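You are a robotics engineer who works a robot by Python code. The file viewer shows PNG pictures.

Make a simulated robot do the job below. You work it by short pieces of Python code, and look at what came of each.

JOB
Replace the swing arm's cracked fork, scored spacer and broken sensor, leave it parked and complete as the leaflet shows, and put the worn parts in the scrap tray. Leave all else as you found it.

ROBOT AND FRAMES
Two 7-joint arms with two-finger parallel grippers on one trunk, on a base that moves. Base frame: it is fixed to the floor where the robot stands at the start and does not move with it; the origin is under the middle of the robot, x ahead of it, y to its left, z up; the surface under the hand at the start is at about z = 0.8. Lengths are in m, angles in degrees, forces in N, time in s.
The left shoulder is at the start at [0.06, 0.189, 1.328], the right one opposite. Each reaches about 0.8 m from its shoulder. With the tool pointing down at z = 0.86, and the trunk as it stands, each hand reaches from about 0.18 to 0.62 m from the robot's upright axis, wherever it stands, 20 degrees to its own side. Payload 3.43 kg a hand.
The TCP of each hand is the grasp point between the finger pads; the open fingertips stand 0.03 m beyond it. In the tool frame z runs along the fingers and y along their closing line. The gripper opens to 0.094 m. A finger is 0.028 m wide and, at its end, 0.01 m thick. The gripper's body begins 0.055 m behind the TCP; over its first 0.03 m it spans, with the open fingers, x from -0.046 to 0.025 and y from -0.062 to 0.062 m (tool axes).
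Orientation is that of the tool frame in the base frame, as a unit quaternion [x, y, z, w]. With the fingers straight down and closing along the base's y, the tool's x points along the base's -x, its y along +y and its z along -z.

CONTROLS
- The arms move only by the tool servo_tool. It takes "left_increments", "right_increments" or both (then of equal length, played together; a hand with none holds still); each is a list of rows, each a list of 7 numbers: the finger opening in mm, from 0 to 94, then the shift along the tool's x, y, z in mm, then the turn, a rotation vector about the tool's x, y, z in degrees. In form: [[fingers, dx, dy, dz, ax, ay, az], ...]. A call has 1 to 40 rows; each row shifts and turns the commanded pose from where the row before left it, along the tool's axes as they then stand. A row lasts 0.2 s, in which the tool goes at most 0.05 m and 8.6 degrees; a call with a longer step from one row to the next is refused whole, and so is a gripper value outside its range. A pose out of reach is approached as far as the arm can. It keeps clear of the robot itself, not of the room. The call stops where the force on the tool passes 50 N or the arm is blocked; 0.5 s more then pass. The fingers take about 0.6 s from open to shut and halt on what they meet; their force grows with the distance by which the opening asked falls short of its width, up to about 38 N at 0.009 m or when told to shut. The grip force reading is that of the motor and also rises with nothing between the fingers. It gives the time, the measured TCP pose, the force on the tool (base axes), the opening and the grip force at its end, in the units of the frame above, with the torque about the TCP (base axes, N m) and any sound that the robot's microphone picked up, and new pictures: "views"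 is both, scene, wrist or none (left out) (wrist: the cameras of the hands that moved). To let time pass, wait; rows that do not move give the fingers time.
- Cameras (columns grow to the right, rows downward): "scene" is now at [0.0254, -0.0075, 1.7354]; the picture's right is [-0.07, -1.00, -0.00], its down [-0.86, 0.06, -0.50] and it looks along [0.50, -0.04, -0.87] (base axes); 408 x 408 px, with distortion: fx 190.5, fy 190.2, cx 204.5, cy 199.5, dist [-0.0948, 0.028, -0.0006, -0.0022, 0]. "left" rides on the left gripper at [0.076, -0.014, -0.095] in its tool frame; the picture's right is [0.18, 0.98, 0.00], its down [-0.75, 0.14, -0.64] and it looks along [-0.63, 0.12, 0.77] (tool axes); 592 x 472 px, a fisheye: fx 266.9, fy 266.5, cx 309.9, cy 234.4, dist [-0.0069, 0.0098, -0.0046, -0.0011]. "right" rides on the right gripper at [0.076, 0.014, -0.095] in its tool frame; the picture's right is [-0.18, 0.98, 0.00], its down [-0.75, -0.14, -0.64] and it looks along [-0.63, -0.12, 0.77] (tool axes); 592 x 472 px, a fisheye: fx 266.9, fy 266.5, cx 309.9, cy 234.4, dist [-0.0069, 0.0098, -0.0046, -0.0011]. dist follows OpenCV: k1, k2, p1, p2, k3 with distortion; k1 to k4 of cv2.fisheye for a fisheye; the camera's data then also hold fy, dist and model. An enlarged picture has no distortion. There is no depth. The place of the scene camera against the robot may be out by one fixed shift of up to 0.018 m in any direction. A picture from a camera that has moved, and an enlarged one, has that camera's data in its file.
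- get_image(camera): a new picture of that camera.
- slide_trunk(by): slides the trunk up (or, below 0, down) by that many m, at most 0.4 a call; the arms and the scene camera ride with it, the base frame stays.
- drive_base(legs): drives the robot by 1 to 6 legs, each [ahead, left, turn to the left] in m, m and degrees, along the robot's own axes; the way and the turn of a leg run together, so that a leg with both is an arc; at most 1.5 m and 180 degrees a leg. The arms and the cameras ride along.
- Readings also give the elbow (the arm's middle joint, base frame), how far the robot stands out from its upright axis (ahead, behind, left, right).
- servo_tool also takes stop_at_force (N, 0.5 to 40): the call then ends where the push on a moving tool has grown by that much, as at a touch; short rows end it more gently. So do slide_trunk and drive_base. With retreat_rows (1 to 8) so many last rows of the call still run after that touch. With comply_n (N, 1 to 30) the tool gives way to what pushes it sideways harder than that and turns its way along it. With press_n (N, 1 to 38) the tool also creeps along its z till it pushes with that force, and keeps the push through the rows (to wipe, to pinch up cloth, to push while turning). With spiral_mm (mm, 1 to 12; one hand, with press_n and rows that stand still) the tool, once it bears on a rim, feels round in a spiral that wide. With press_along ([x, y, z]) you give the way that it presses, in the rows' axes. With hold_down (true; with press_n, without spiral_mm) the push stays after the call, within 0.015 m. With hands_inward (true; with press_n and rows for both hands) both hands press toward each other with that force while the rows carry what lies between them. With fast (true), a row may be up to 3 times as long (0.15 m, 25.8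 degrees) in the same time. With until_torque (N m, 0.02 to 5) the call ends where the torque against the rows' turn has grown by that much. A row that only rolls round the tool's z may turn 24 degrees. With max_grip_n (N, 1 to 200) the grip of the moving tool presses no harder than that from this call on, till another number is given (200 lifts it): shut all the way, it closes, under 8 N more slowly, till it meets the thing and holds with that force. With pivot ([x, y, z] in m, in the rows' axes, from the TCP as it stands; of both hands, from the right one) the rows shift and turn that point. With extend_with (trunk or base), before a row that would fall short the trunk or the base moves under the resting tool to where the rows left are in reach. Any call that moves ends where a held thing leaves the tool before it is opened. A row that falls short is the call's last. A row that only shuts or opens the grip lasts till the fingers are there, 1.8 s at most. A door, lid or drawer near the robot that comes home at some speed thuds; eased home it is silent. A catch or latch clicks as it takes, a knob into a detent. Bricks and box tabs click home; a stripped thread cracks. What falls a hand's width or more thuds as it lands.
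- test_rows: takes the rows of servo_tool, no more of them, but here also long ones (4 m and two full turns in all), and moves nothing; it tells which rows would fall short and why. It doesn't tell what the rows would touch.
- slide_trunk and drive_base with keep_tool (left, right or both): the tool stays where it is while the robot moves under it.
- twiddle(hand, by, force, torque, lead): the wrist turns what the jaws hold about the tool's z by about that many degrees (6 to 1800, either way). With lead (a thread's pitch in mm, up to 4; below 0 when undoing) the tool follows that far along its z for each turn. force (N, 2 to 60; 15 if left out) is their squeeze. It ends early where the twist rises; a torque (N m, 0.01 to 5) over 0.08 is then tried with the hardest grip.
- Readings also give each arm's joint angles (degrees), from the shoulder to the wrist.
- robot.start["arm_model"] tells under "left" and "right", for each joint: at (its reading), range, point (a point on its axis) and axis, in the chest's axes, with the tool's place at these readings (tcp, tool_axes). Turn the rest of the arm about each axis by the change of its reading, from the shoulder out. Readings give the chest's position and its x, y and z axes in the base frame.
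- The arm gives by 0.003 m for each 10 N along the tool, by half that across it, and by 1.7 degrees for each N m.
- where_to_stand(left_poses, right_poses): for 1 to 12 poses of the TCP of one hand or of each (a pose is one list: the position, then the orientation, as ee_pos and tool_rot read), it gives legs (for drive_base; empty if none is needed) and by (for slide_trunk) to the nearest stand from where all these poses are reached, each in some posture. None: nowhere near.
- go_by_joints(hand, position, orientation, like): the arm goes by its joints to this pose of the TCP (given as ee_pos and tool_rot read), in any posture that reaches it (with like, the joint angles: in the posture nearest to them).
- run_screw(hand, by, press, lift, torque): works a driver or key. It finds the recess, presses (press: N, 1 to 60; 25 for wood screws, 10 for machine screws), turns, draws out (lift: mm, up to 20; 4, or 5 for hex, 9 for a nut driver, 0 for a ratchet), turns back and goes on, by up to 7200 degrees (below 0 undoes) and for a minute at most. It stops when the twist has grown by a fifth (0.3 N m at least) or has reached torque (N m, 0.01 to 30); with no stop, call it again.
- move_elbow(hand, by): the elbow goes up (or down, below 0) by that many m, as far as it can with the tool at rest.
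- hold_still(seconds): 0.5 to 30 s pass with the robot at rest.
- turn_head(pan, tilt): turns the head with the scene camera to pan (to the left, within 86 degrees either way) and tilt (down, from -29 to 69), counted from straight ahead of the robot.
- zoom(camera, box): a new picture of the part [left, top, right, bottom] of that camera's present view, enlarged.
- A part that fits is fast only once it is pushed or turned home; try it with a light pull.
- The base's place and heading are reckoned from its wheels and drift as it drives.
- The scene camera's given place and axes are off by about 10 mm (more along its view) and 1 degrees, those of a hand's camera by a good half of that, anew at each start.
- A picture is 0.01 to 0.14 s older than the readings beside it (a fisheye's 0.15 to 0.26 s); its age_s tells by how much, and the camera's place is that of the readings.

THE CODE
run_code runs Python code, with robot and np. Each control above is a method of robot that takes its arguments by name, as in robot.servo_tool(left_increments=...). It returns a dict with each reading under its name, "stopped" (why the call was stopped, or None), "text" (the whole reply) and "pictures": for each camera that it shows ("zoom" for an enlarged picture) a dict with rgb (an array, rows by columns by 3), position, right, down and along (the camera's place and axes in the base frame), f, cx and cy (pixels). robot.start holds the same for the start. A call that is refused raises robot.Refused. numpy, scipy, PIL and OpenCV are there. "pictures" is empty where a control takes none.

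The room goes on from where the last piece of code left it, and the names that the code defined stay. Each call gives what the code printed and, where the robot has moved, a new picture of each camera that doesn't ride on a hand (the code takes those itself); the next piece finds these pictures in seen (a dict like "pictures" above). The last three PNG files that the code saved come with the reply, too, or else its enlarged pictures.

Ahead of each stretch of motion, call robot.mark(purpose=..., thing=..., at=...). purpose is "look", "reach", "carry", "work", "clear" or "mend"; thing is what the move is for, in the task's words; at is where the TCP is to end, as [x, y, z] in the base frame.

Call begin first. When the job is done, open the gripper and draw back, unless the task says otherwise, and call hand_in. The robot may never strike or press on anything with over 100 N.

Request:
begin()

```text
The code runs in /workdir/runs/start0.
time: 0.0
left_ee_pos: [0.4134, 0.0056, 1.1344]
left_tool_rot: [0.0, 1.0, 0.0, 0.0]
left_force: [0.6, 1.0, 1.5]
left_wrist_torque: [0.0, 0.03, 0.03]
left_grip_width: 0.0941
left_grip_force: 0.0
left_joint angles: [-27.3, 33.2, 11.1, 103.3, 0.0, 32.3, 27.3]
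left_elbow: [0.2578, 0.0888, 1.5502]
right_ee_pos: [0.3033, -0.2819, 1.1178]
right_tool_rot: [0.0, 1.0, 0.0, 0.0]
right_force: [0.3, -0.1, 0.8]
right_wrist_torque: [0.01, -0.02, -0.01]
right_grip_width: 0.0938
right_grip_force: 0.1
right_joint angles: [20.8, 14.1, 25.8, 127.8, 0.0, 12.3, -20.8]
right_elbow: [0.2142, -0.2476, 1.5819]
trunk travel left (down, up): [-0.9, 0.09]
robot x, y, heading: [0.0003, -0.0016, 0.1]
stands out: [0.468, 0.23, 0.276, 0.344]
chest position: [0.0024, -0.0014, 1.3275]
chest axes: [[1.0, 0.0, -0.0014], [0.0, 1.0, 0.0009], [0.0014, -0.0009, 1.0]]
head pan, tilt: [-4.2, 60.0]
at 0 s; pictures: scene
```

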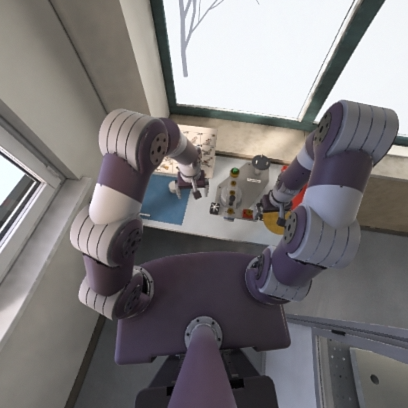

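```python
from PIL import Image
import os
print(robot.start.keys())
print(robot.start['arm_model'])
def save(p,name):
    Image.fromarray(np.asarray(p['rgb']).astype(np.uint8)).save(name)
z=robot.zoom(camera='scene',box=[130,100,320,260])
save(z['pictures']['zoom'],'z0.png')
l=robot.get_image(camera='left'); save(l['pictures']['left'],'l0.png')
r=robot.get_image(camera='right'); save(r['pictures']['right'],'r0.png')
print(z['text']); print({k:v for k,v in l['pictures']['left'].items() if k!='rgb'})
print({k:v for k,v in z['pictures']['zoom'].items() if k!='rgb'}, z['pictures']['zoom']['rgb'].shape)
```

```text
dict_keys(['stopped', 'text', 'time', 'left_ee_pos', 'left_tool_rot', 'left_force', 'left_wrist_torque', 'left_grip_width', 'left_grip_force', 'left_joint angles', 'left_elbow', 'right_ee_pos', 'right_tool_rot', 'right_force', 'right_wrist_torque', 'right_grip_width', 'right_grip_force', 'right_joint angles', 'right_elbow', 'trunk travel left (down, up)', 'robot x, y, heading', 'stands out', 'chest position', 'chest axes', 'head pan, tilt', 'pictures', 'arm_model'])
{'left': {'at': [-27.33, 33.22, 11.15, 103.34, -0.02, 32.26, 27.34], 'range': [[-129.0, 129.0], [-18.0, 155.0], [-26.0, 95.0], [2.0, 147.0], [-164.0, 164.0], [-115.0, 55.0], [-172.0, 172.0]], 'point': [[0.0583, 0.1899, -0.0997], [0.0582, 0.19, 0.0003], [0.1352, 0.1501, 0.1333], [0.2558, 0.0879, 0.2227], [0.323, 0.0531, 0.1682], [0.4105, 0.0079, 0.0129], [0.4106, 0.0078, -0.0571]], 'axis': [[-0.0014, 0.0009, 1.0], [0.4591, 0.8884, -0.0001], [0.4591, 0.8884, -0.0001], [0.4591, 0.8884, -0.0001], [-0.4757, 0.246, 0.8445], [0.4594, 0.8883, 0.0], [-0.0019, 0.0009, 1.0]], 'slides': [False, False, False, False, False, False, False], 'tcp': [0.4108, 0.0077, -0.1921], 'tool_axes': [[-1.0, 0.0, -0.0019], [0.0, 1.0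, -0.0009], [0.0019, -0.0009, -1.0]]}, 'right': {'at': [20.81, 14.13, 25.82, 127.75, 0.03, 12.27, -20.84], 'range': [[-129.0, 129.0], [-18.0, 155.0], [-26.0, 95.0], [2.0, 147.0], [-164.0, 164.0], [-115.0, 55.0], [-172.0, 172.0]], 'point': [[0.0583, -0.1878, -0.0994], [0.0582, -0.1877, 0.0006], [0.0942, -0.2013, 0.1547], [0.2142, -0.2469, 0.2543], [0.2632, -0.2656, 0.1772], [0.3001, -0.2796, -0.0024], [0.3002, -0.2797, -0.0724]], 'axis': [[0.0014, -0.0009, -1.0], [0.3552, 0.9348, -0.0003], [0.3552, 0.9348, -0.0003], [0.3552, 0.9348, -0.0003], [0.2004, -0.0765, -0.9767], [0.3557, 0.9346, -0.0002], [0.0019, -0.0009, -1.0]], 'slides': [False, False, False, False, False, False, False], 'tcp': [0.3004, -0.2798, -0.2074], 'tool_axes': [[-1.0, -0.0001, -0.0019], [-0.0001, 1.0, -0.0009], [0.0019, -0.0009, -1.0]]}}
2.04 times; it has an f, cx and cy of its own
{'position': array([ 0.3374, -0.0075,  1.2284]), 'right': array([-0.1837,  0.983 ,  0.0015]), 'down': array([0.7549, 0.14  , 0.6408]), 'along': array([ 0.6297,  0.1189, -0.7678]), 'f': 266.9, 'cx': 309.9, 'cy': 234.4, 'fy': 266.5, 'dist': array([-0.0069,  0.0098, -0.0046, -0.0011]), 'model': 'fisheye', 'age_s': 0.19}
{'position': array([ 0.0254, -0.0075,  1.7354]), 'right': array([-7.300e-02, -9.973e-01, -7.000e-04]), 'down': array([-0.8643,  0.0636, -0.4989]), 'along': array([ 0.4977, -0.0358, -0.8666]), 'f': 389.4, 'cx': 157.2, 'cy': 246.8, 'age_s': 0.032} (408, 408, 3)
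at 0 s; pictures: z0.png, l0.png, r0.png
```

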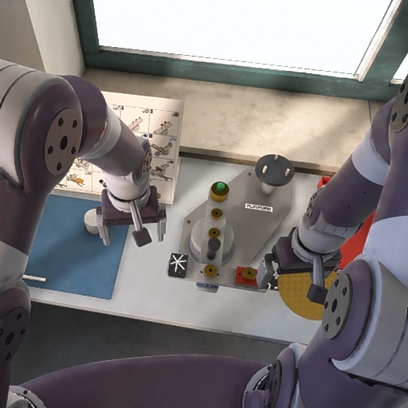

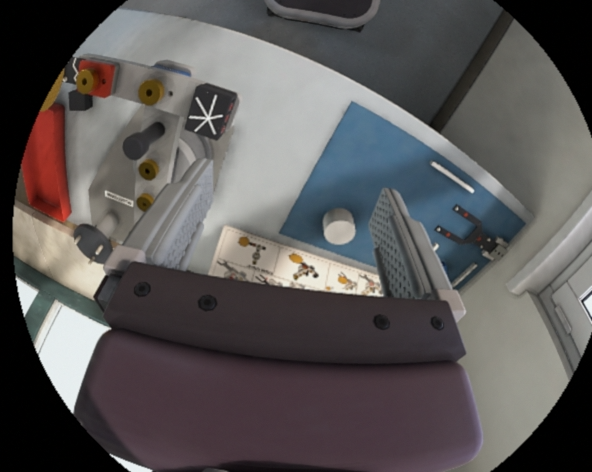

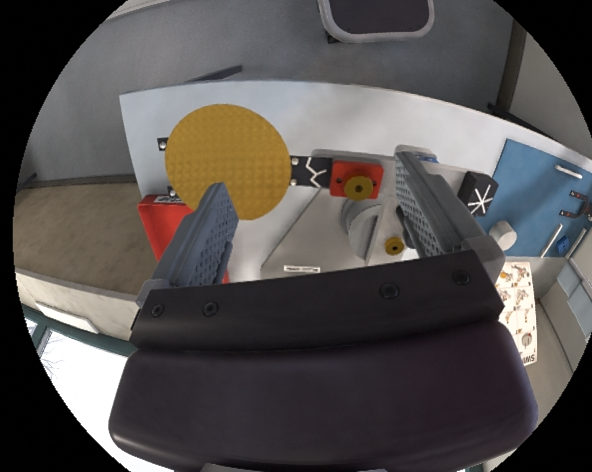

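```python
def zs(cam,box,name=None):
    z=robot.zoom(camera=cam,box=box)
    p=z['pictures']['zoom']
    if name: save(p,name)
    return p
a=zs('scene',[165,120,225,180],'z1.png')
b=zs('scene',[205,150,285,230],'z2.png')
c=zs('left',[200,190,400,310],'z3.png')
print(a['rgb'].shape,c['rgb'].shape)
```

```text
(408, 408, 3) (592, 592, 3)
at 0 s; pictures: z1.png, z2.png, z3.png
```

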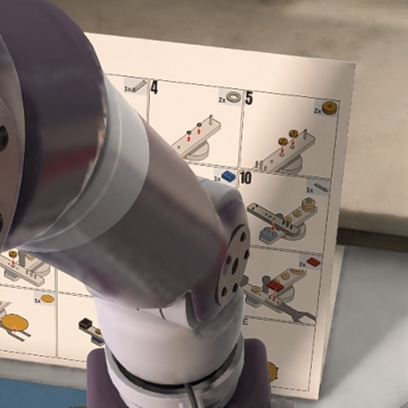

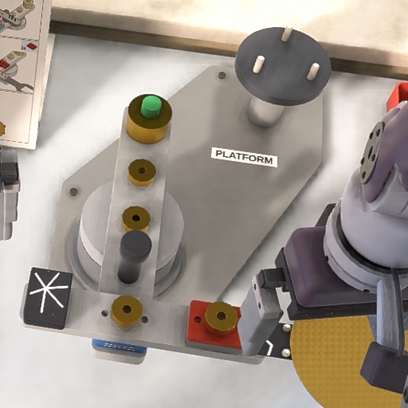

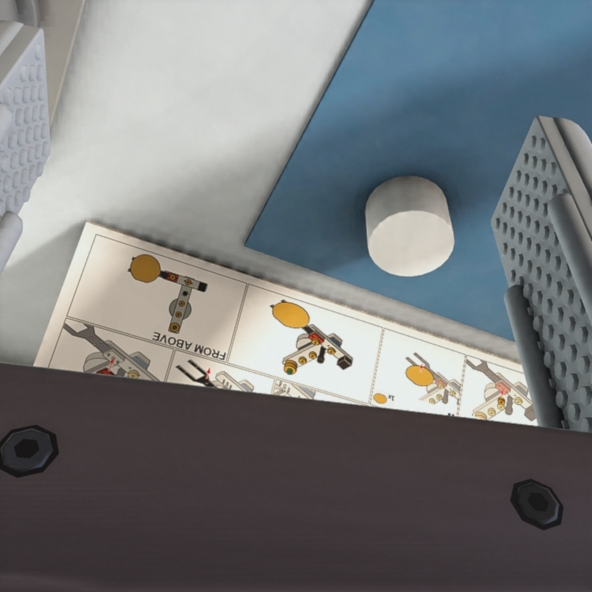

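```python
a=zs('left',[400,140,540,300],'z1.png')
b=zs('right',[270,120,510,290],'z2.png')
c=zs('left',[40,40,260,270],'z3.png')
```

```text
at 0 s; pictures: z1.png, z2.png, z3.png
```

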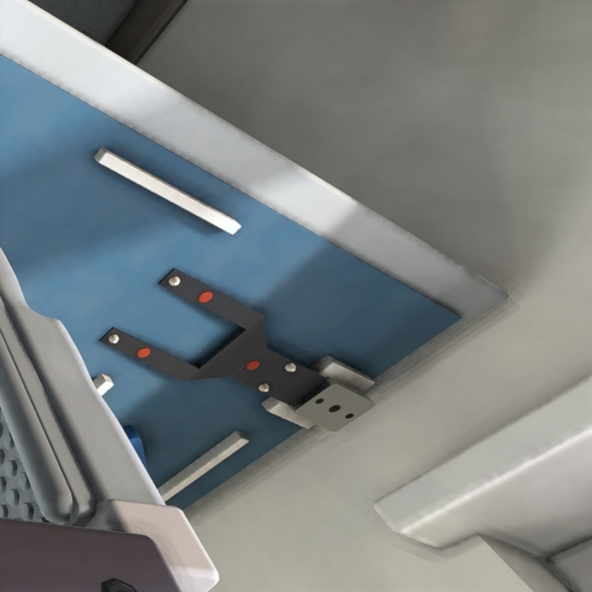

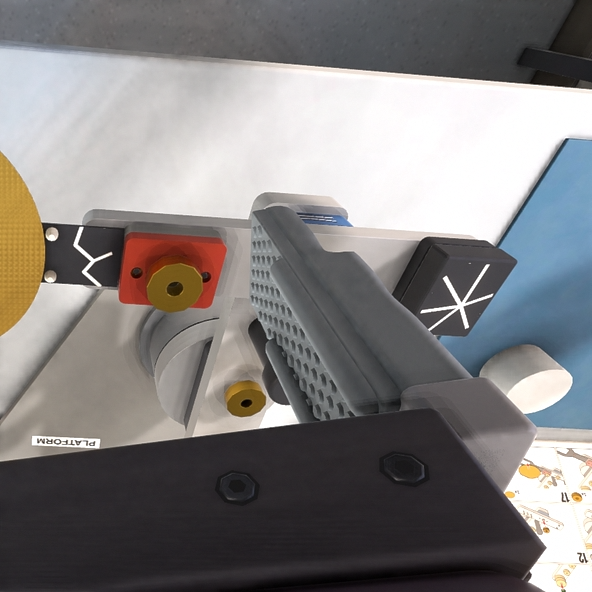

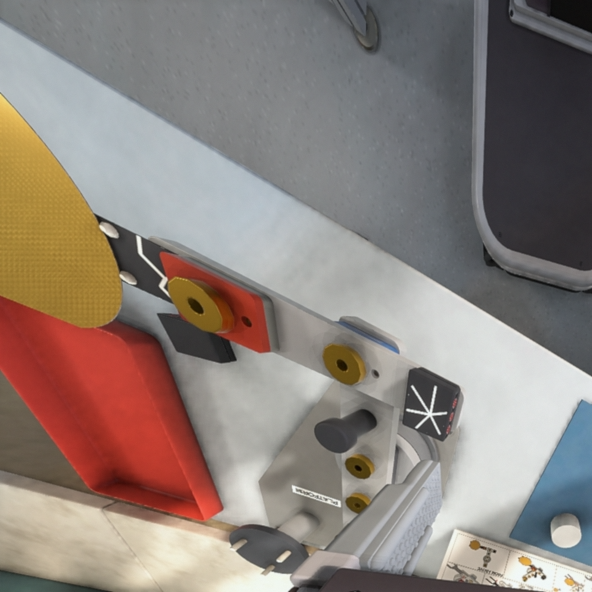

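```python
import cv2
from scipy.spatial.transform import Rotation as R
np.set_printoptions(precision=4,suppress=True,linewidth=150)
print({k:v for k,v in robot.start['pictures']['scene'].items() if k!='rgb'})
def ray(p,u,v):
    f=p['f']; fy=p.get('fy',f)
    K=np.array([[f,0,p['cx']],[0,fy,p['cy']],[0,0,1.]])
    pt=np.array([[[u,v]]],float)
    if p.get('model')=='fisheye':
        xd=(u-p['cx'])/f; yd=(v-p['cy'])/fy; td=np.hypot(xd,yd); k=p['dist']; t=td
        for i in range(20):
            t=td/(1+k[0]*t**2+k[1]*t**4+k[2]*t**6+k[3]*t**8)
        d=np.array([np.sin(t)*xd/max(td,1e-9),np.sin(t)*yd/max(td,1e-9),np.cos(t)])
    elif 'dist' in p and p['dist'] is not None:
        q=cv2.undistortPoints(pt,K,np.array(p['dist'],float))[0,0]; d=np.array([q[0],q[1],1])
    else:
        d=np.array([(u-p['cx'])/f,(v-p['cy'])/fy,1])
    w=d[0]*np.array(p['right'])+d[1]*np.array(p['down'])+d[2]*np.array(p['along'])
    return np.array(p['position']),w/np.linalg.norm(w)
def onz(p,u,v,z):
    o,d=ray(p,u,v); return o+d*(z-o[2])/d[2]
def tri(*obs):
    A=np.zeros((3,3));b=np.zeros(3);rs=[]
    for p,u,v in obs:
        o,d=ray(p,u,v);M=np.eye(3)-np.outer(d,d);A+=M;b+=M@o;rs.append((o,M))
    x=np.linalg.solve(A,b)
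    return x,[round(float(np.linalg.norm(M@(x-o)))*1000,1) for o,M in rs]
def proj(p,X):
    X=np.array(X,float)-p['position']; x,y,z=X@p['right'],X@p['down'],X@p['along']
    f=p['f']; fy=p.get('fy',f)
    if p.get('model')=='fisheye':
        r=np.hypot(x,y); t=np.arctan2(r,z);k=p['dist']; td=t*(1+k[0]*t**2+k[1]*t**4+k[2]*t**6+k[3]*t**8)
        return np.array([p['cx']+f*td*x/r,p['cy']+fy*td*y/r])
    if 'dist' in p and p['dist'] is not None:
        K=np.array([[f,0,p['cx']],[0,fy,p['cy']],[0,0,1.]])
        return cv2.projectPoints(np.array([[x,y,z]]),np.zeros(3),np.zeros(3),K,np.array(p['dist'],float))[0][0,0]
    return np.array([p['cx']+f*x/z,p['cy']+fy*y/z])
S0=robot.start['pictures']['scene']; L0=l['pictures']['left']; R0=r['pictures']['right']
sz=zs('scene',[205,150,285,230])
print('knob mid',tri((sz,126,311),(c,343,364)))
print('knob fork',tri((sz,221,317),(c,196,306),(b,175,288)))
print('handle',tri((sz,135,245),(c,335,434)))
print('nut2',tri((sz,135,218),(c,358,467),(b,245,402)))
print('sensor',tri((sz,48,293),(c,429,412),(b,461,303)))
print('platform',tri((sz,283,62),(c,267,546)))
print('leaflet corner', onz(L0,223,226,0.8), onz(S0,212,178,0.8))
print('mat', onz(L0,352,101,0.8),onz(L0,279,233,0.8),onz(L0,530,222,0.8))
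print('white',onz(L0,339,230,0.83))
print('fork',onz(L0,490,245,0.82))
```

```text
{'position': array([ 0.0254, -0.0075,  1.7354]), 'right': array([-0.073 , -0.9973, -0.0007]), 'down': array([-0.8643,  0.0636, -0.4989]), 'along': array([ 0.4977, -0.0358, -0.8666]), 'f': 190.5, 'cx': 204.5, 'cy': 199.5, 'fy': 190.2, 'dist': array([-0.0948,  0.028 , -0.0006, -0.0022,  0.    ]), 'model': 'radial', 'age_s': 0.032}
knob mid (array([ 0.3829, -0.1457,  1.0003]), [1.7, 1.7])
knob fork (array([ 0.3702, -0.2385,  0.9884]), [10.6, 5.0, 7.6])
handle (array([ 0.4341, -0.1578,  1.0181]), [1.9, 1.9])
nut2 (array([ 0.5058, -0.1897,  0.9396]), [11.9, 7.5, 5.9])
sensor (array([ 0.413 , -0.0881,  0.9776]), [7.1, 6.0, 3.3])
platform (array([ 0.6802, -0.3693,  0.9436]), [13.2, 13.2])
leaflet corner [ 0.6995 -0.1258  0.8   ] [ 0.7097 -0.1026  0.8   ]
mat [0.4062 0.0738 0.8   ] [ 0.6968 -0.0054  0.8   ] [0.5416 0.6191 0.8   ]
white [0.643  0.1073 0.83  ]
fork [0.6247 0.4996 0.82  ]
at 0 s; pictures: 011_zoom.png
```

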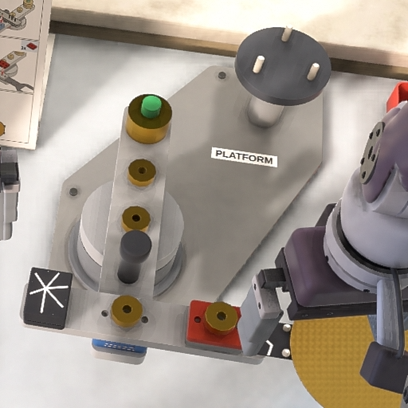

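```python
s1=zs('scene',[130,160,210,240],'z1.png')
r1=zs('right',[480,125,592,275],'z2.png')
l1=zs('left',[265,85,405,265],'z3.png')
```

```text
at 0 s; pictures: z1.png, z2.png, z3.png
```

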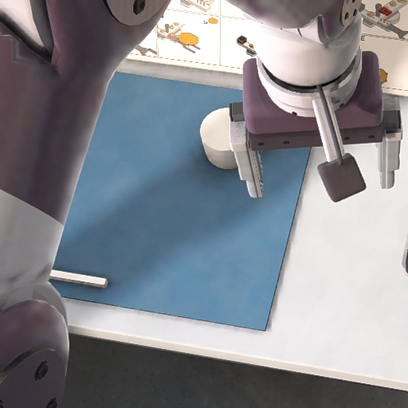

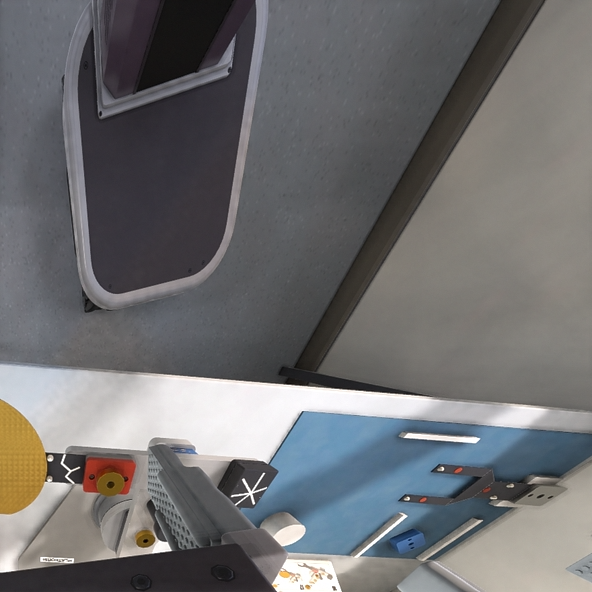

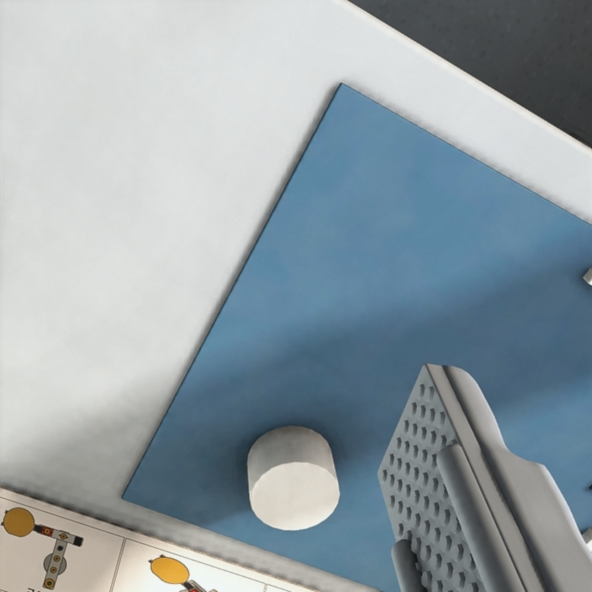

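```python
print('mat corner',tri((s1,266,330),(r1,302,411),(l1,341,83)), tri((r1,302,411),(l1,341,83)),tri((s1,266,330),(l1,341,83)))
print('white top',tri((r1,291,535),(l1,294,494)),tri((s1,223,131),(l1,294,494)))
print('bar end',tri((s1,107,282),(r1,400,435),(a,98,157)))
print('fork hole',tri((r1,544,490),(a,334,408)))
print('fork tip1',tri((r1,441,468),(a,175,281)))
print('fork tip2',tri((r1,407,498),(a,114,339)))
print('table edge',onz(s1,150,336,0.8),onz(s1,400,381,0.8))
```

```text
mat corner (array([0.4077, 0.0788, 0.8013]), [8.4, 5.2, 5.2]) (array([0.4033, 0.0741, 0.8043]), [2.6, 2.6]) (array([0.4058, 0.0764, 0.8176]), [6.1, 6.1])
white top (array([0.6207, 0.1017, 0.8601]), [3.0, 3.0]) (array([0.723 , 0.1405, 0.7296]), [2.5, 2.5])
bar end (array([0.4777, 0.2513, 0.8018]), [5.1, 5.0, 3.9])
fork hole (array([0.6271, 0.5386, 0.8302]), [9.7, 9.7])
fork tip1 (array([0.5494, 0.3469, 0.8133]), [4.2, 4.2])
fork tip2 (array([0.6075, 0.3276, 0.8163]), [4.0, 4.0])
table edge [0.4179 0.205  0.8   ] [ 0.3499 -0.0518  0.8   ]
at 0 s; pictures: none, as the robot has not moved
```

```python
from scipy.spatial.transform import Slerp
ST={'last':robot.start}
def upd(res):
    if 'left_ee_pos' in res: ST['last']=res
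    return res
def pose(h):
    s=ST['last']; return np.array(s[h+'_ee_pos'],float),R.from_quat(s[h+'_tool_rot'])
GRIP={'left':94.,'right':94.}
RD=R.from_quat([0,1,0,0])
def down(yaw=0,tilt=0,roll=0):
    # yaw about base z; tilt>0: fingers lean forward (along yawed +x); roll>0: fingers lean to the left
    return R.from_euler('z',yaw,degrees=True)*R.from_euler('y',-tilt,degrees=True)*R.from_euler('x',roll,degrees=True)*RD
def rows_from(p0,r0,poses):
    rows=[]
    for p,r,g in poses:
        d=r0.inv().apply(p-p0)*1000; a=(r0.inv()*r).as_rotvec(degrees=True)
        rows.append([float(np.clip(g,0,94))]+[float(x) for x in d]+[float(x) for x in a]); p0,r0=p,r
    return rows
def plan(h,wps,v=0.04,w=7.5,start=None,blend=0.03):
    """wps: list of (pos,rot,grip[,v]); flowing path, rounded corners"""
    p0,r0=start if start is not None else pose(h); g0=GRIP[h]
    P=[p0];Q=[r0];G=[g0];T=[0.]
    for wp in wps:
        p=np.array(wp[0],float) if wp[0] is not None else P[-1]; r=wp[1] if wp[1] is not None else Q[-1]; g=wp[2] if wp[2] is not None else G[-1]
        vv=wp[3] if len(wp)>3 else v
        n=max(np.linalg.norm(p-P[-1])/vv,np.degrees((Q[-1].inv()*r).magnitude())/w,0.5)
        P.append(p);Q.append(r);G.append(g);T.append(T[-1]+n)
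    T=np.array(T);P=np.array(P);sl=Slerp(T,R.concatenate(Q))
    N=int(np.ceil(T[-1]))+1
    # ease in and out: half speed on first and last row
    wts=np.ones(N); 
    if N>2: wts[0]=wts[-1]=0.5
    ts=np.cumsum(wts)/wts.sum()*T[-1]; ts[-1]=T[-1]
    out=[]
    for t in ts:
        t=min(t,T[-1])
        out.append((np.array([np.interp(t,T,P[:,i]) for i in range(3)]),sl(t),np.interp(t,T,G)))
    return rows_from(p0,r0,out),G[-1]
def rep(res,h):
    print(h,'pos',np.array(res[h+'_ee_pos']),'eul',(R.from_quat(res[h+'_tool_rot'])*RD.inv()).as_euler('ZYX',degrees=True).round(1),'F',res[h+'_force'],'T',res[h+'_wrist_torque'],'w',res[h+'_grip_width'],'gf',res[h+'_grip_force'],'stopped',res['stopped'],'t',res['time'])
    for line in res['text'].split('\n'):
        if not any(line.startswith(k) for k in ['time','left_','right_','trunk travel','robot x','stands out','chest','head pan']): print('   >',line)
def move(h,wps,v=0.04,w=7.5,views='none',start=None,**kw):
    rows,g=plan(h,wps,v,w,start)
    res=None
    for i in range(0,len(rows),40):
        res=upd(robot.servo_tool(**{h+'_increments':rows[i:i+40]},views=views,**kw))
        if res['stopped']: break
    GRIP[h]=g
    rep(res,h); return res
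def test(h,wps,start=None):
    p0,r0=start if start is not None else pose(h)
    rows=rows_from(p0,r0,[(np.array(w[0],float),w[1],w[2] if w[2] is not None else 50) for w in wps])
    t=robot.test_rows(**{h+'_increments':rows}); print(t['text']); return t
def img(cam,name=None):
    p=robot.get_image(camera=cam)['pictures'][cam]
    if name: save(p,name)
    return p
tp=[0.60,0.15,1.10]; tr=down(-15,36)
test('left',[(tp,tr,94)])
robot.mark(purpose='look',thing='leaflet',at=tp)
res=move('left',[(tp,tr,94)])
L1=img('left','l1.png')
```

```text
every row is in reach
left pos [0.599  0.1531 1.1003] eul [-15.2 -35.6  -0.1] F [0.9, 0.6, 0.0] T [-0.01, 0.01, 0.04] w 0.0941 gf 0.1 stopped None t 1.9
   > left joints allow a turn about the tool's z of: [140.0, -320.0]
at 2 s; pictures: scene, l1.png
```

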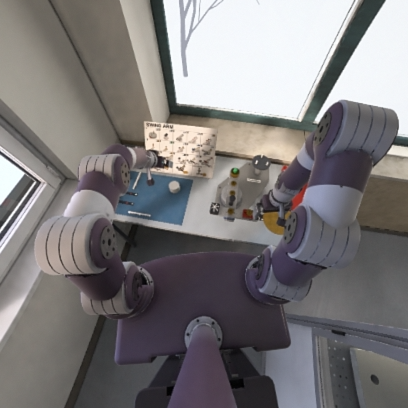

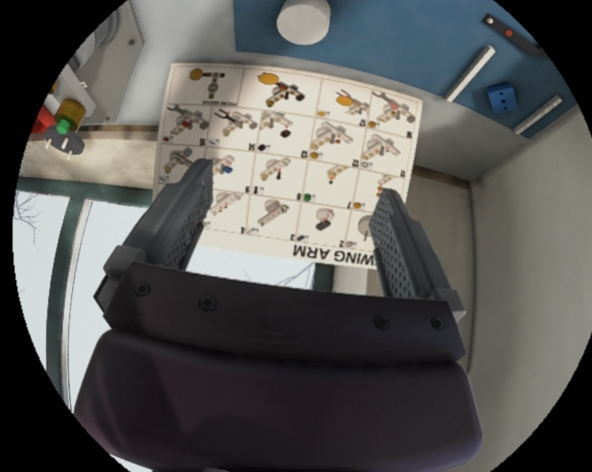

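```python
def zr(cam,box,name,rot=2,scale=1.5):
    p=zs(cam,box); im=np.rot90(p['rgb'],rot)
    im=cv2.resize(np.ascontiguousarray(im),None,fx=scale,fy=scale,interpolation=cv2.INTER_CUBIC)
    Image.fromarray(im.astype(np.uint8)).save(name); return p
p=zr('scene',[140,110,220,190],'z1.png',0,2.5)
p=zr('left',[300,70,420,190],'z2.png',2,1.7)
p=zr('left',[155,55,320,185],'z3.png',2,1.7)
```

```text
at 2 s; pictures: z1.png, z2.png, z3.png
```

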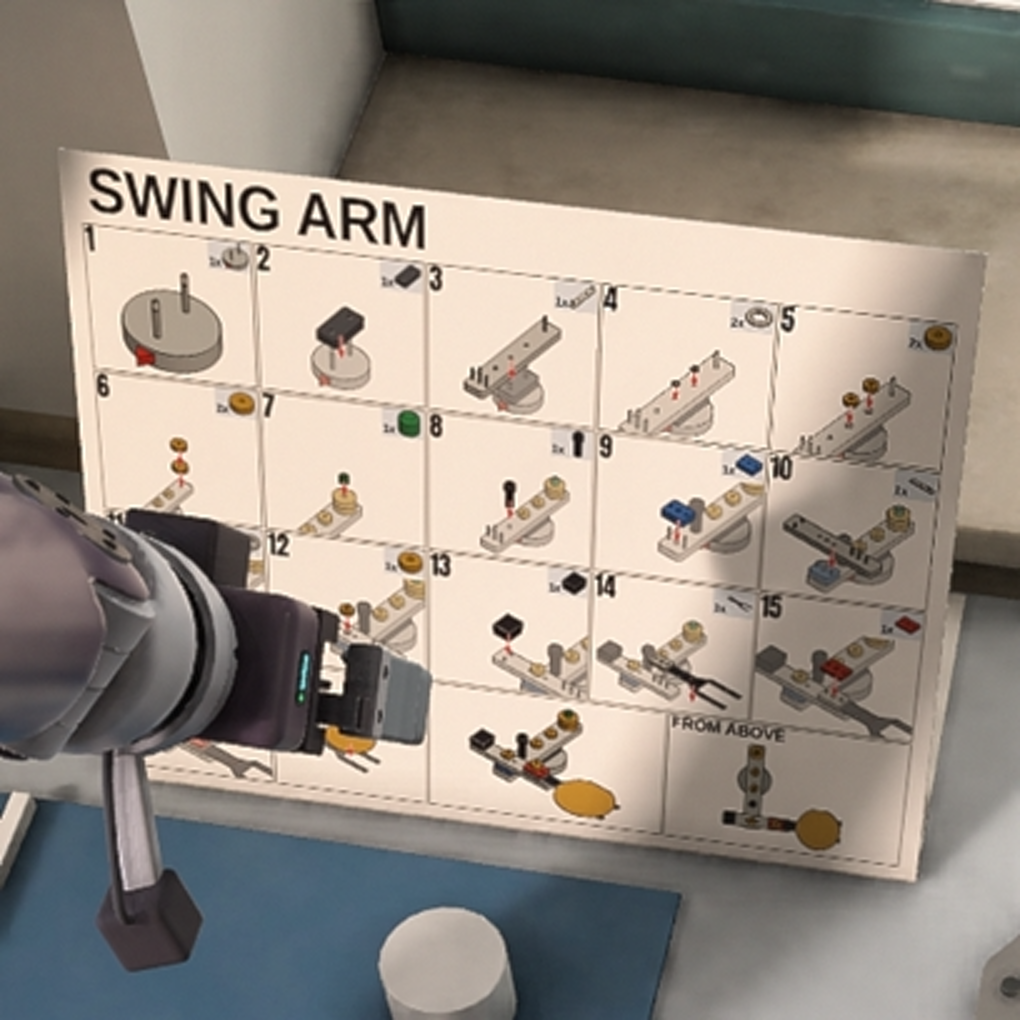

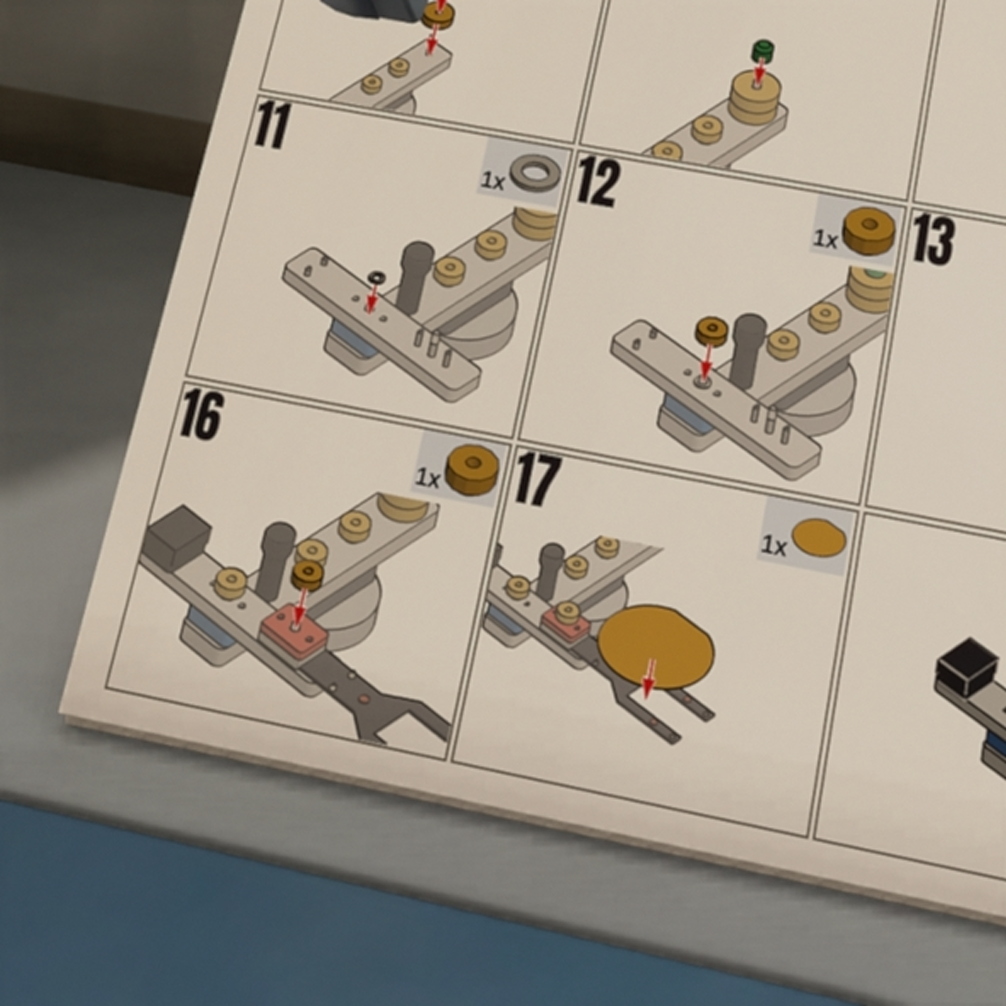

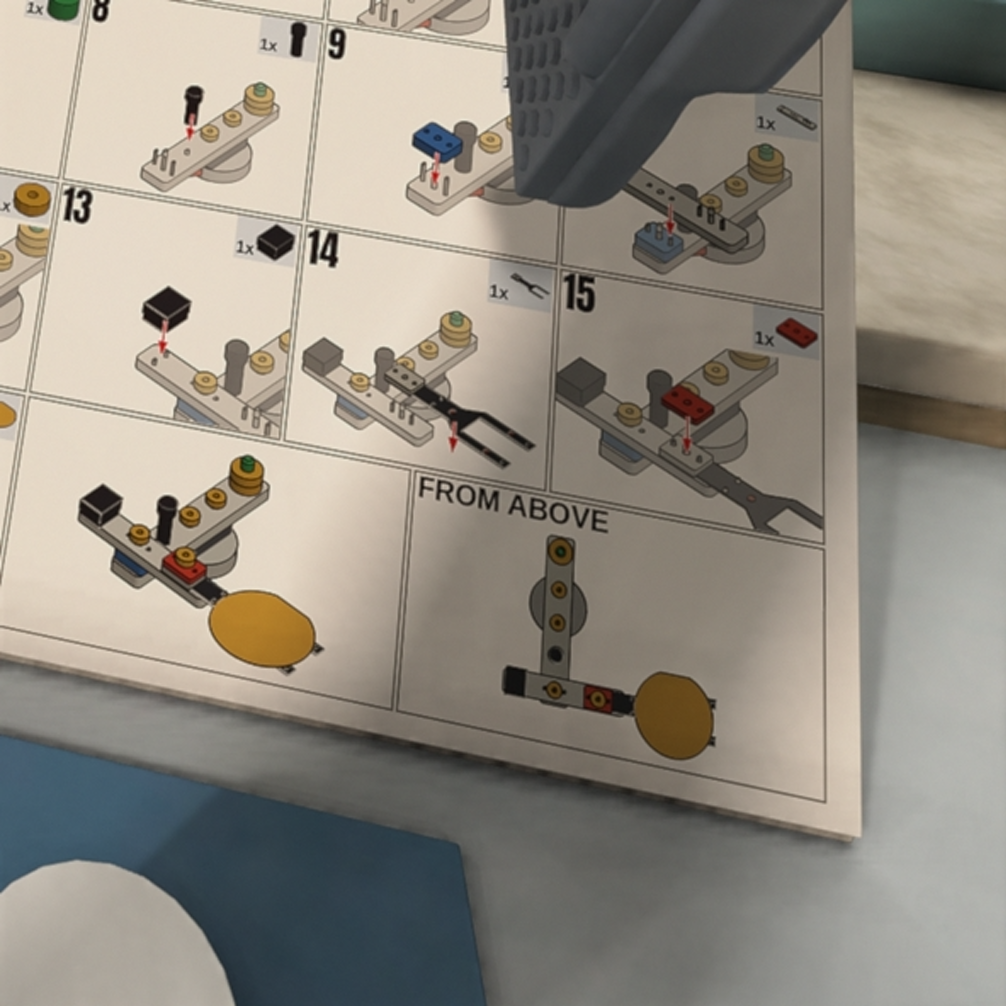

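```python
p=zr('left',[200,95,300,150],'z1.png',2,1.7)
p=zr('left',[175,60,320,112],'z2.png',2,1.7)
p=zr('left',[205,150,395,255],'z3.png',2,1.7)
```

```text
at 2 s; pictures: z1.png, z2.png, z3.png
```

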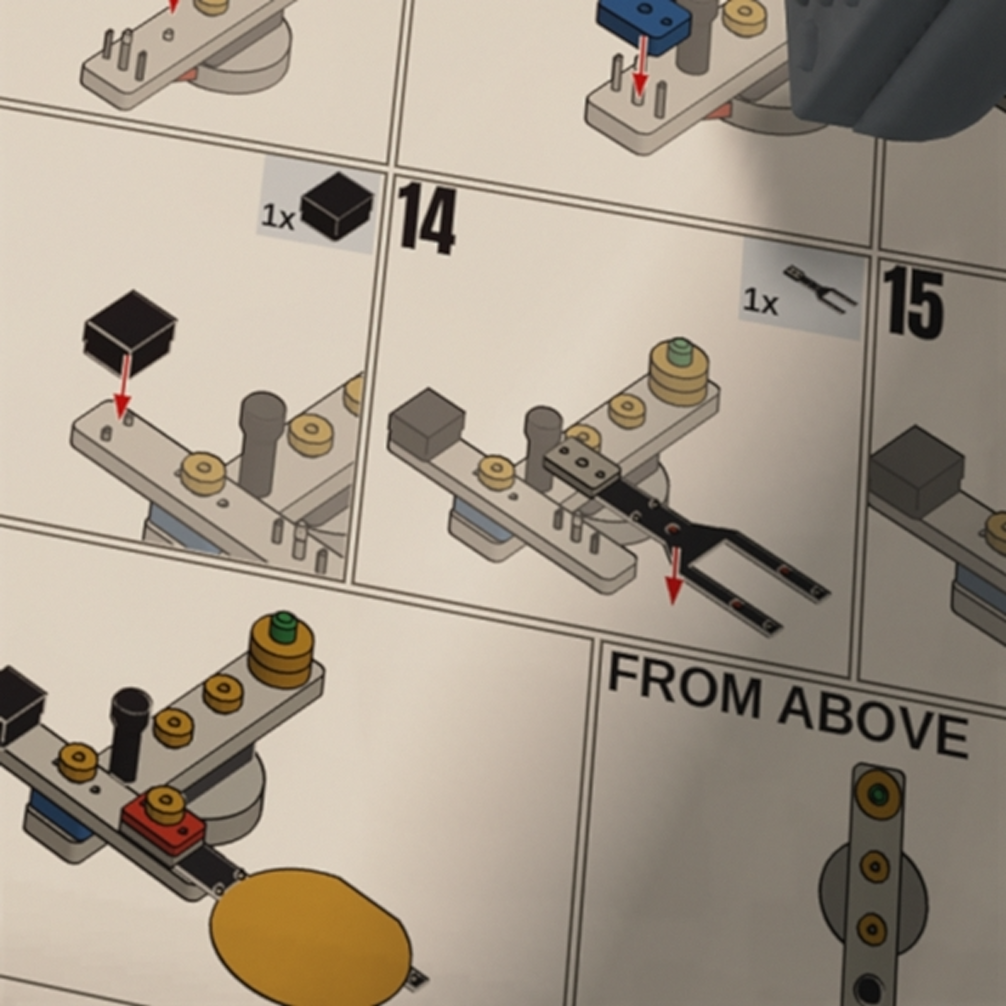

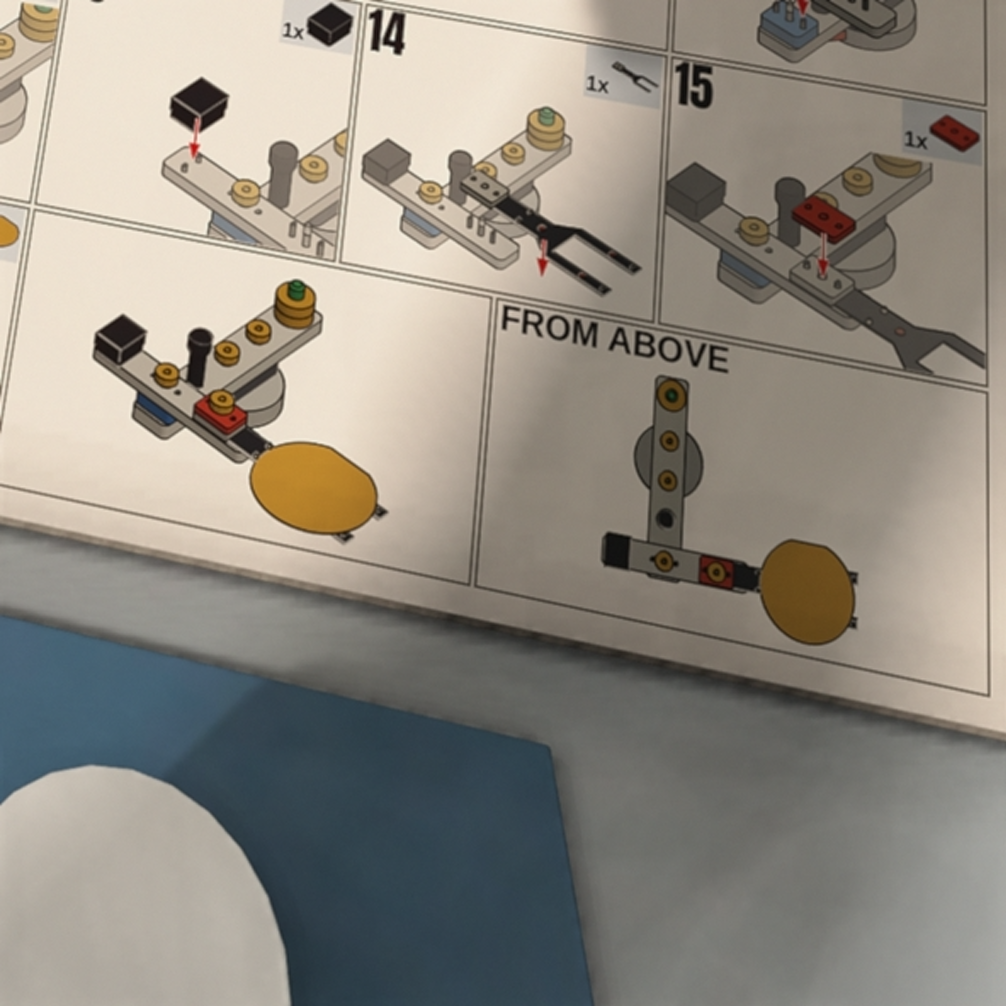

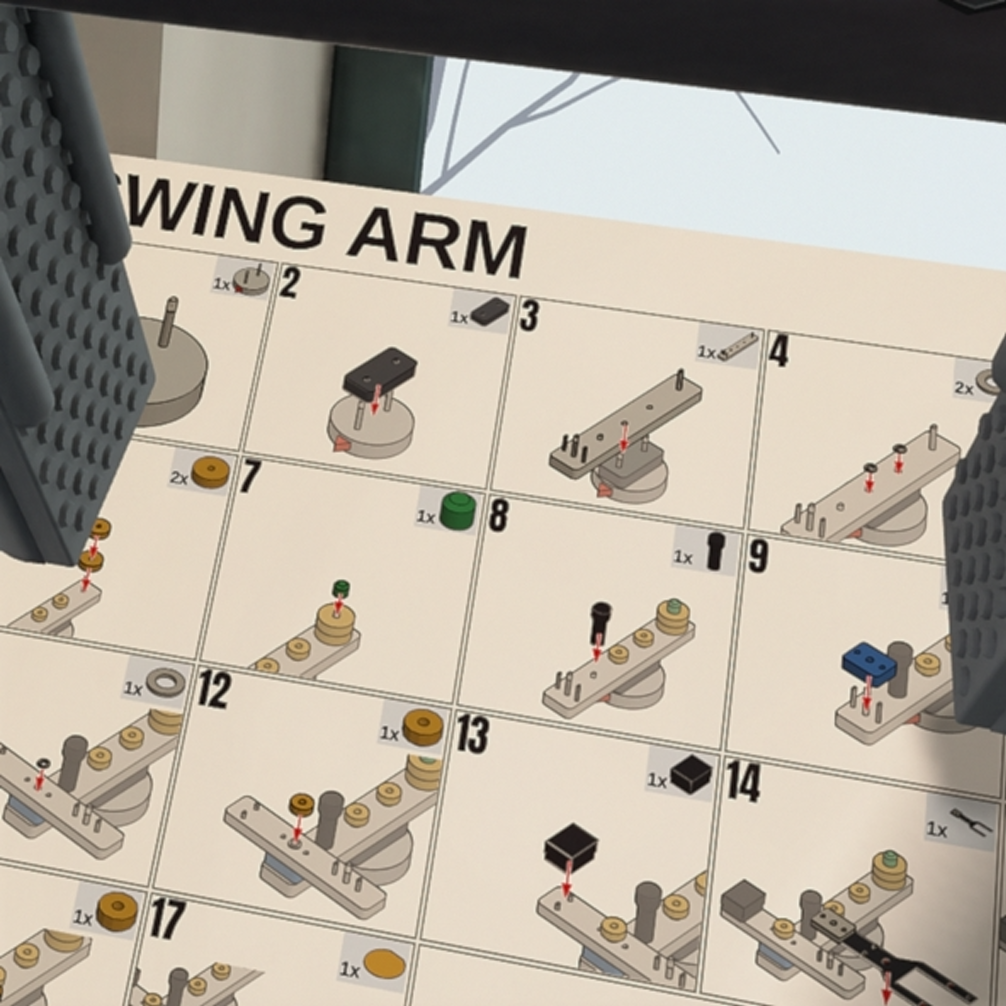

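```python
s2=zr('scene',[110,160,195,230],'z1.png',0,2.5)
l2=zr('left',[420,0,580,150],'z2.png',2,1.7)
l3=zr('left',[20,0,160,170],'z3.png',2,1.7)
```

```text
at 2 s; pictures: z1.png, z2.png, z3.png
```

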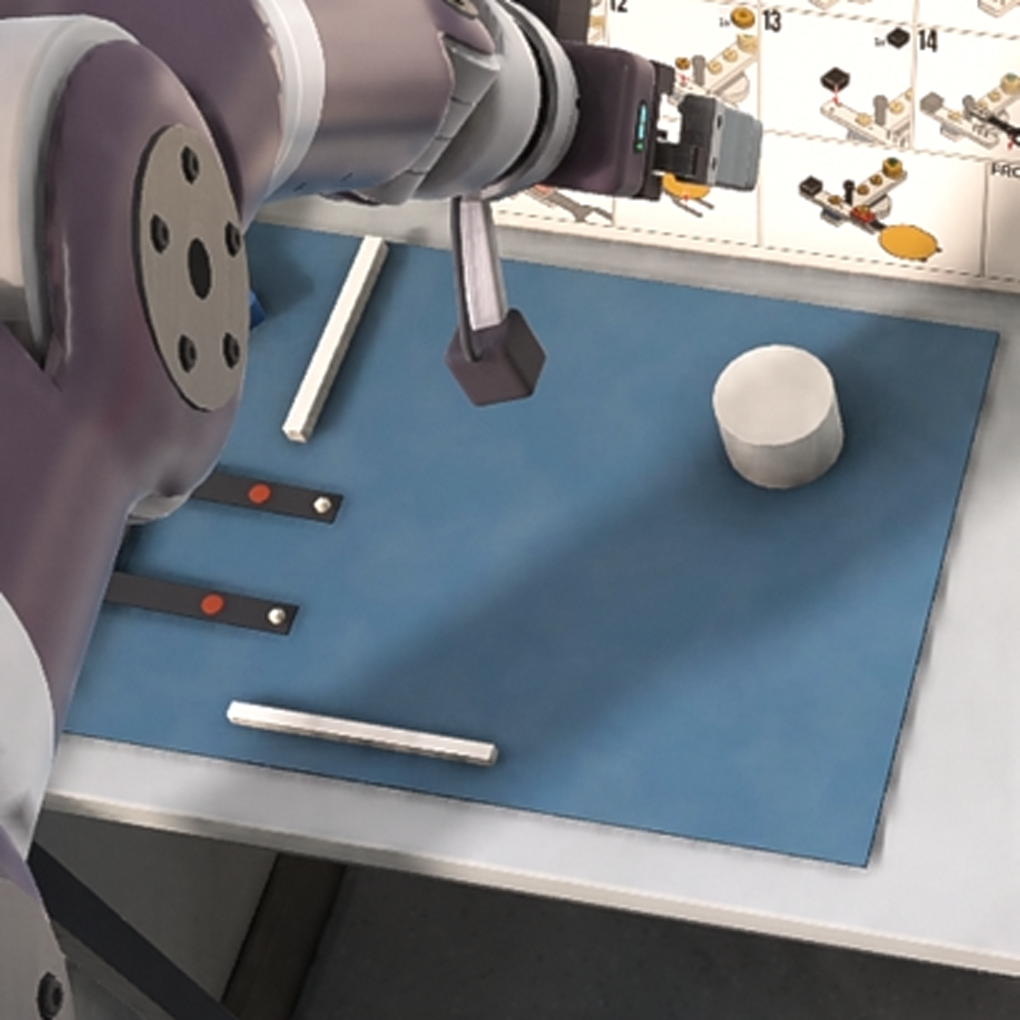

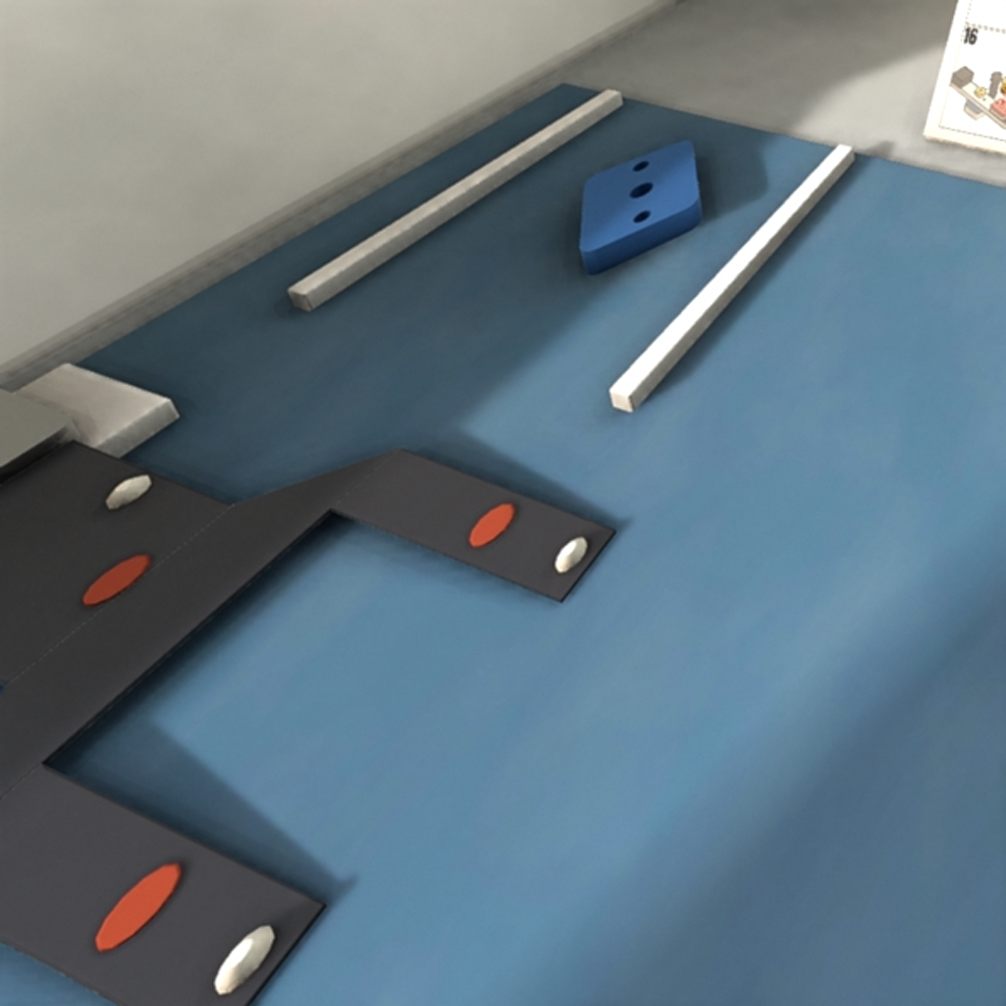

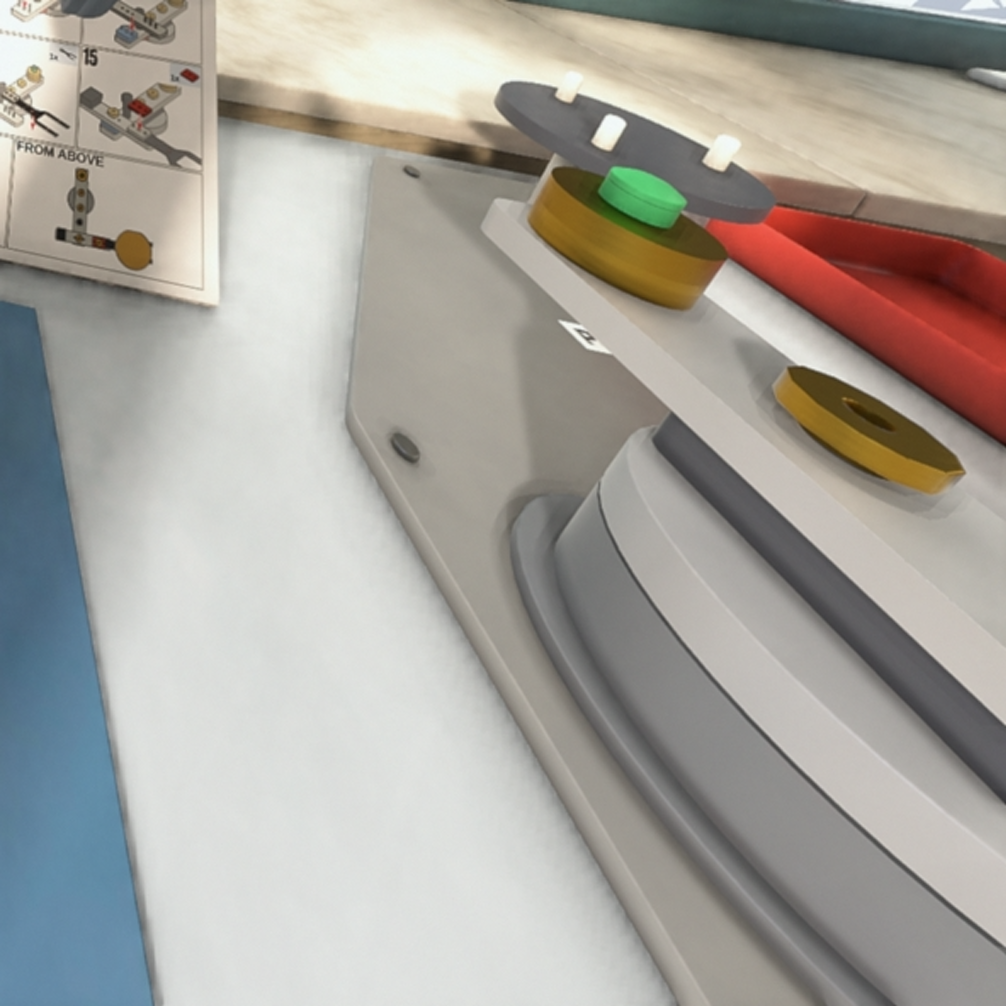

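```python
r2=zr('right',[110,80,310,280],'z1.png',2,1.7)
s3=zr('scene',[200,150,280,230],'z2.png',0,2.5)
s4=zr('scene',[240,140,340,240],'z3.png',0,2.5)
```

```text
at 2 s; pictures: z1.png, z2.png, z3.png
```

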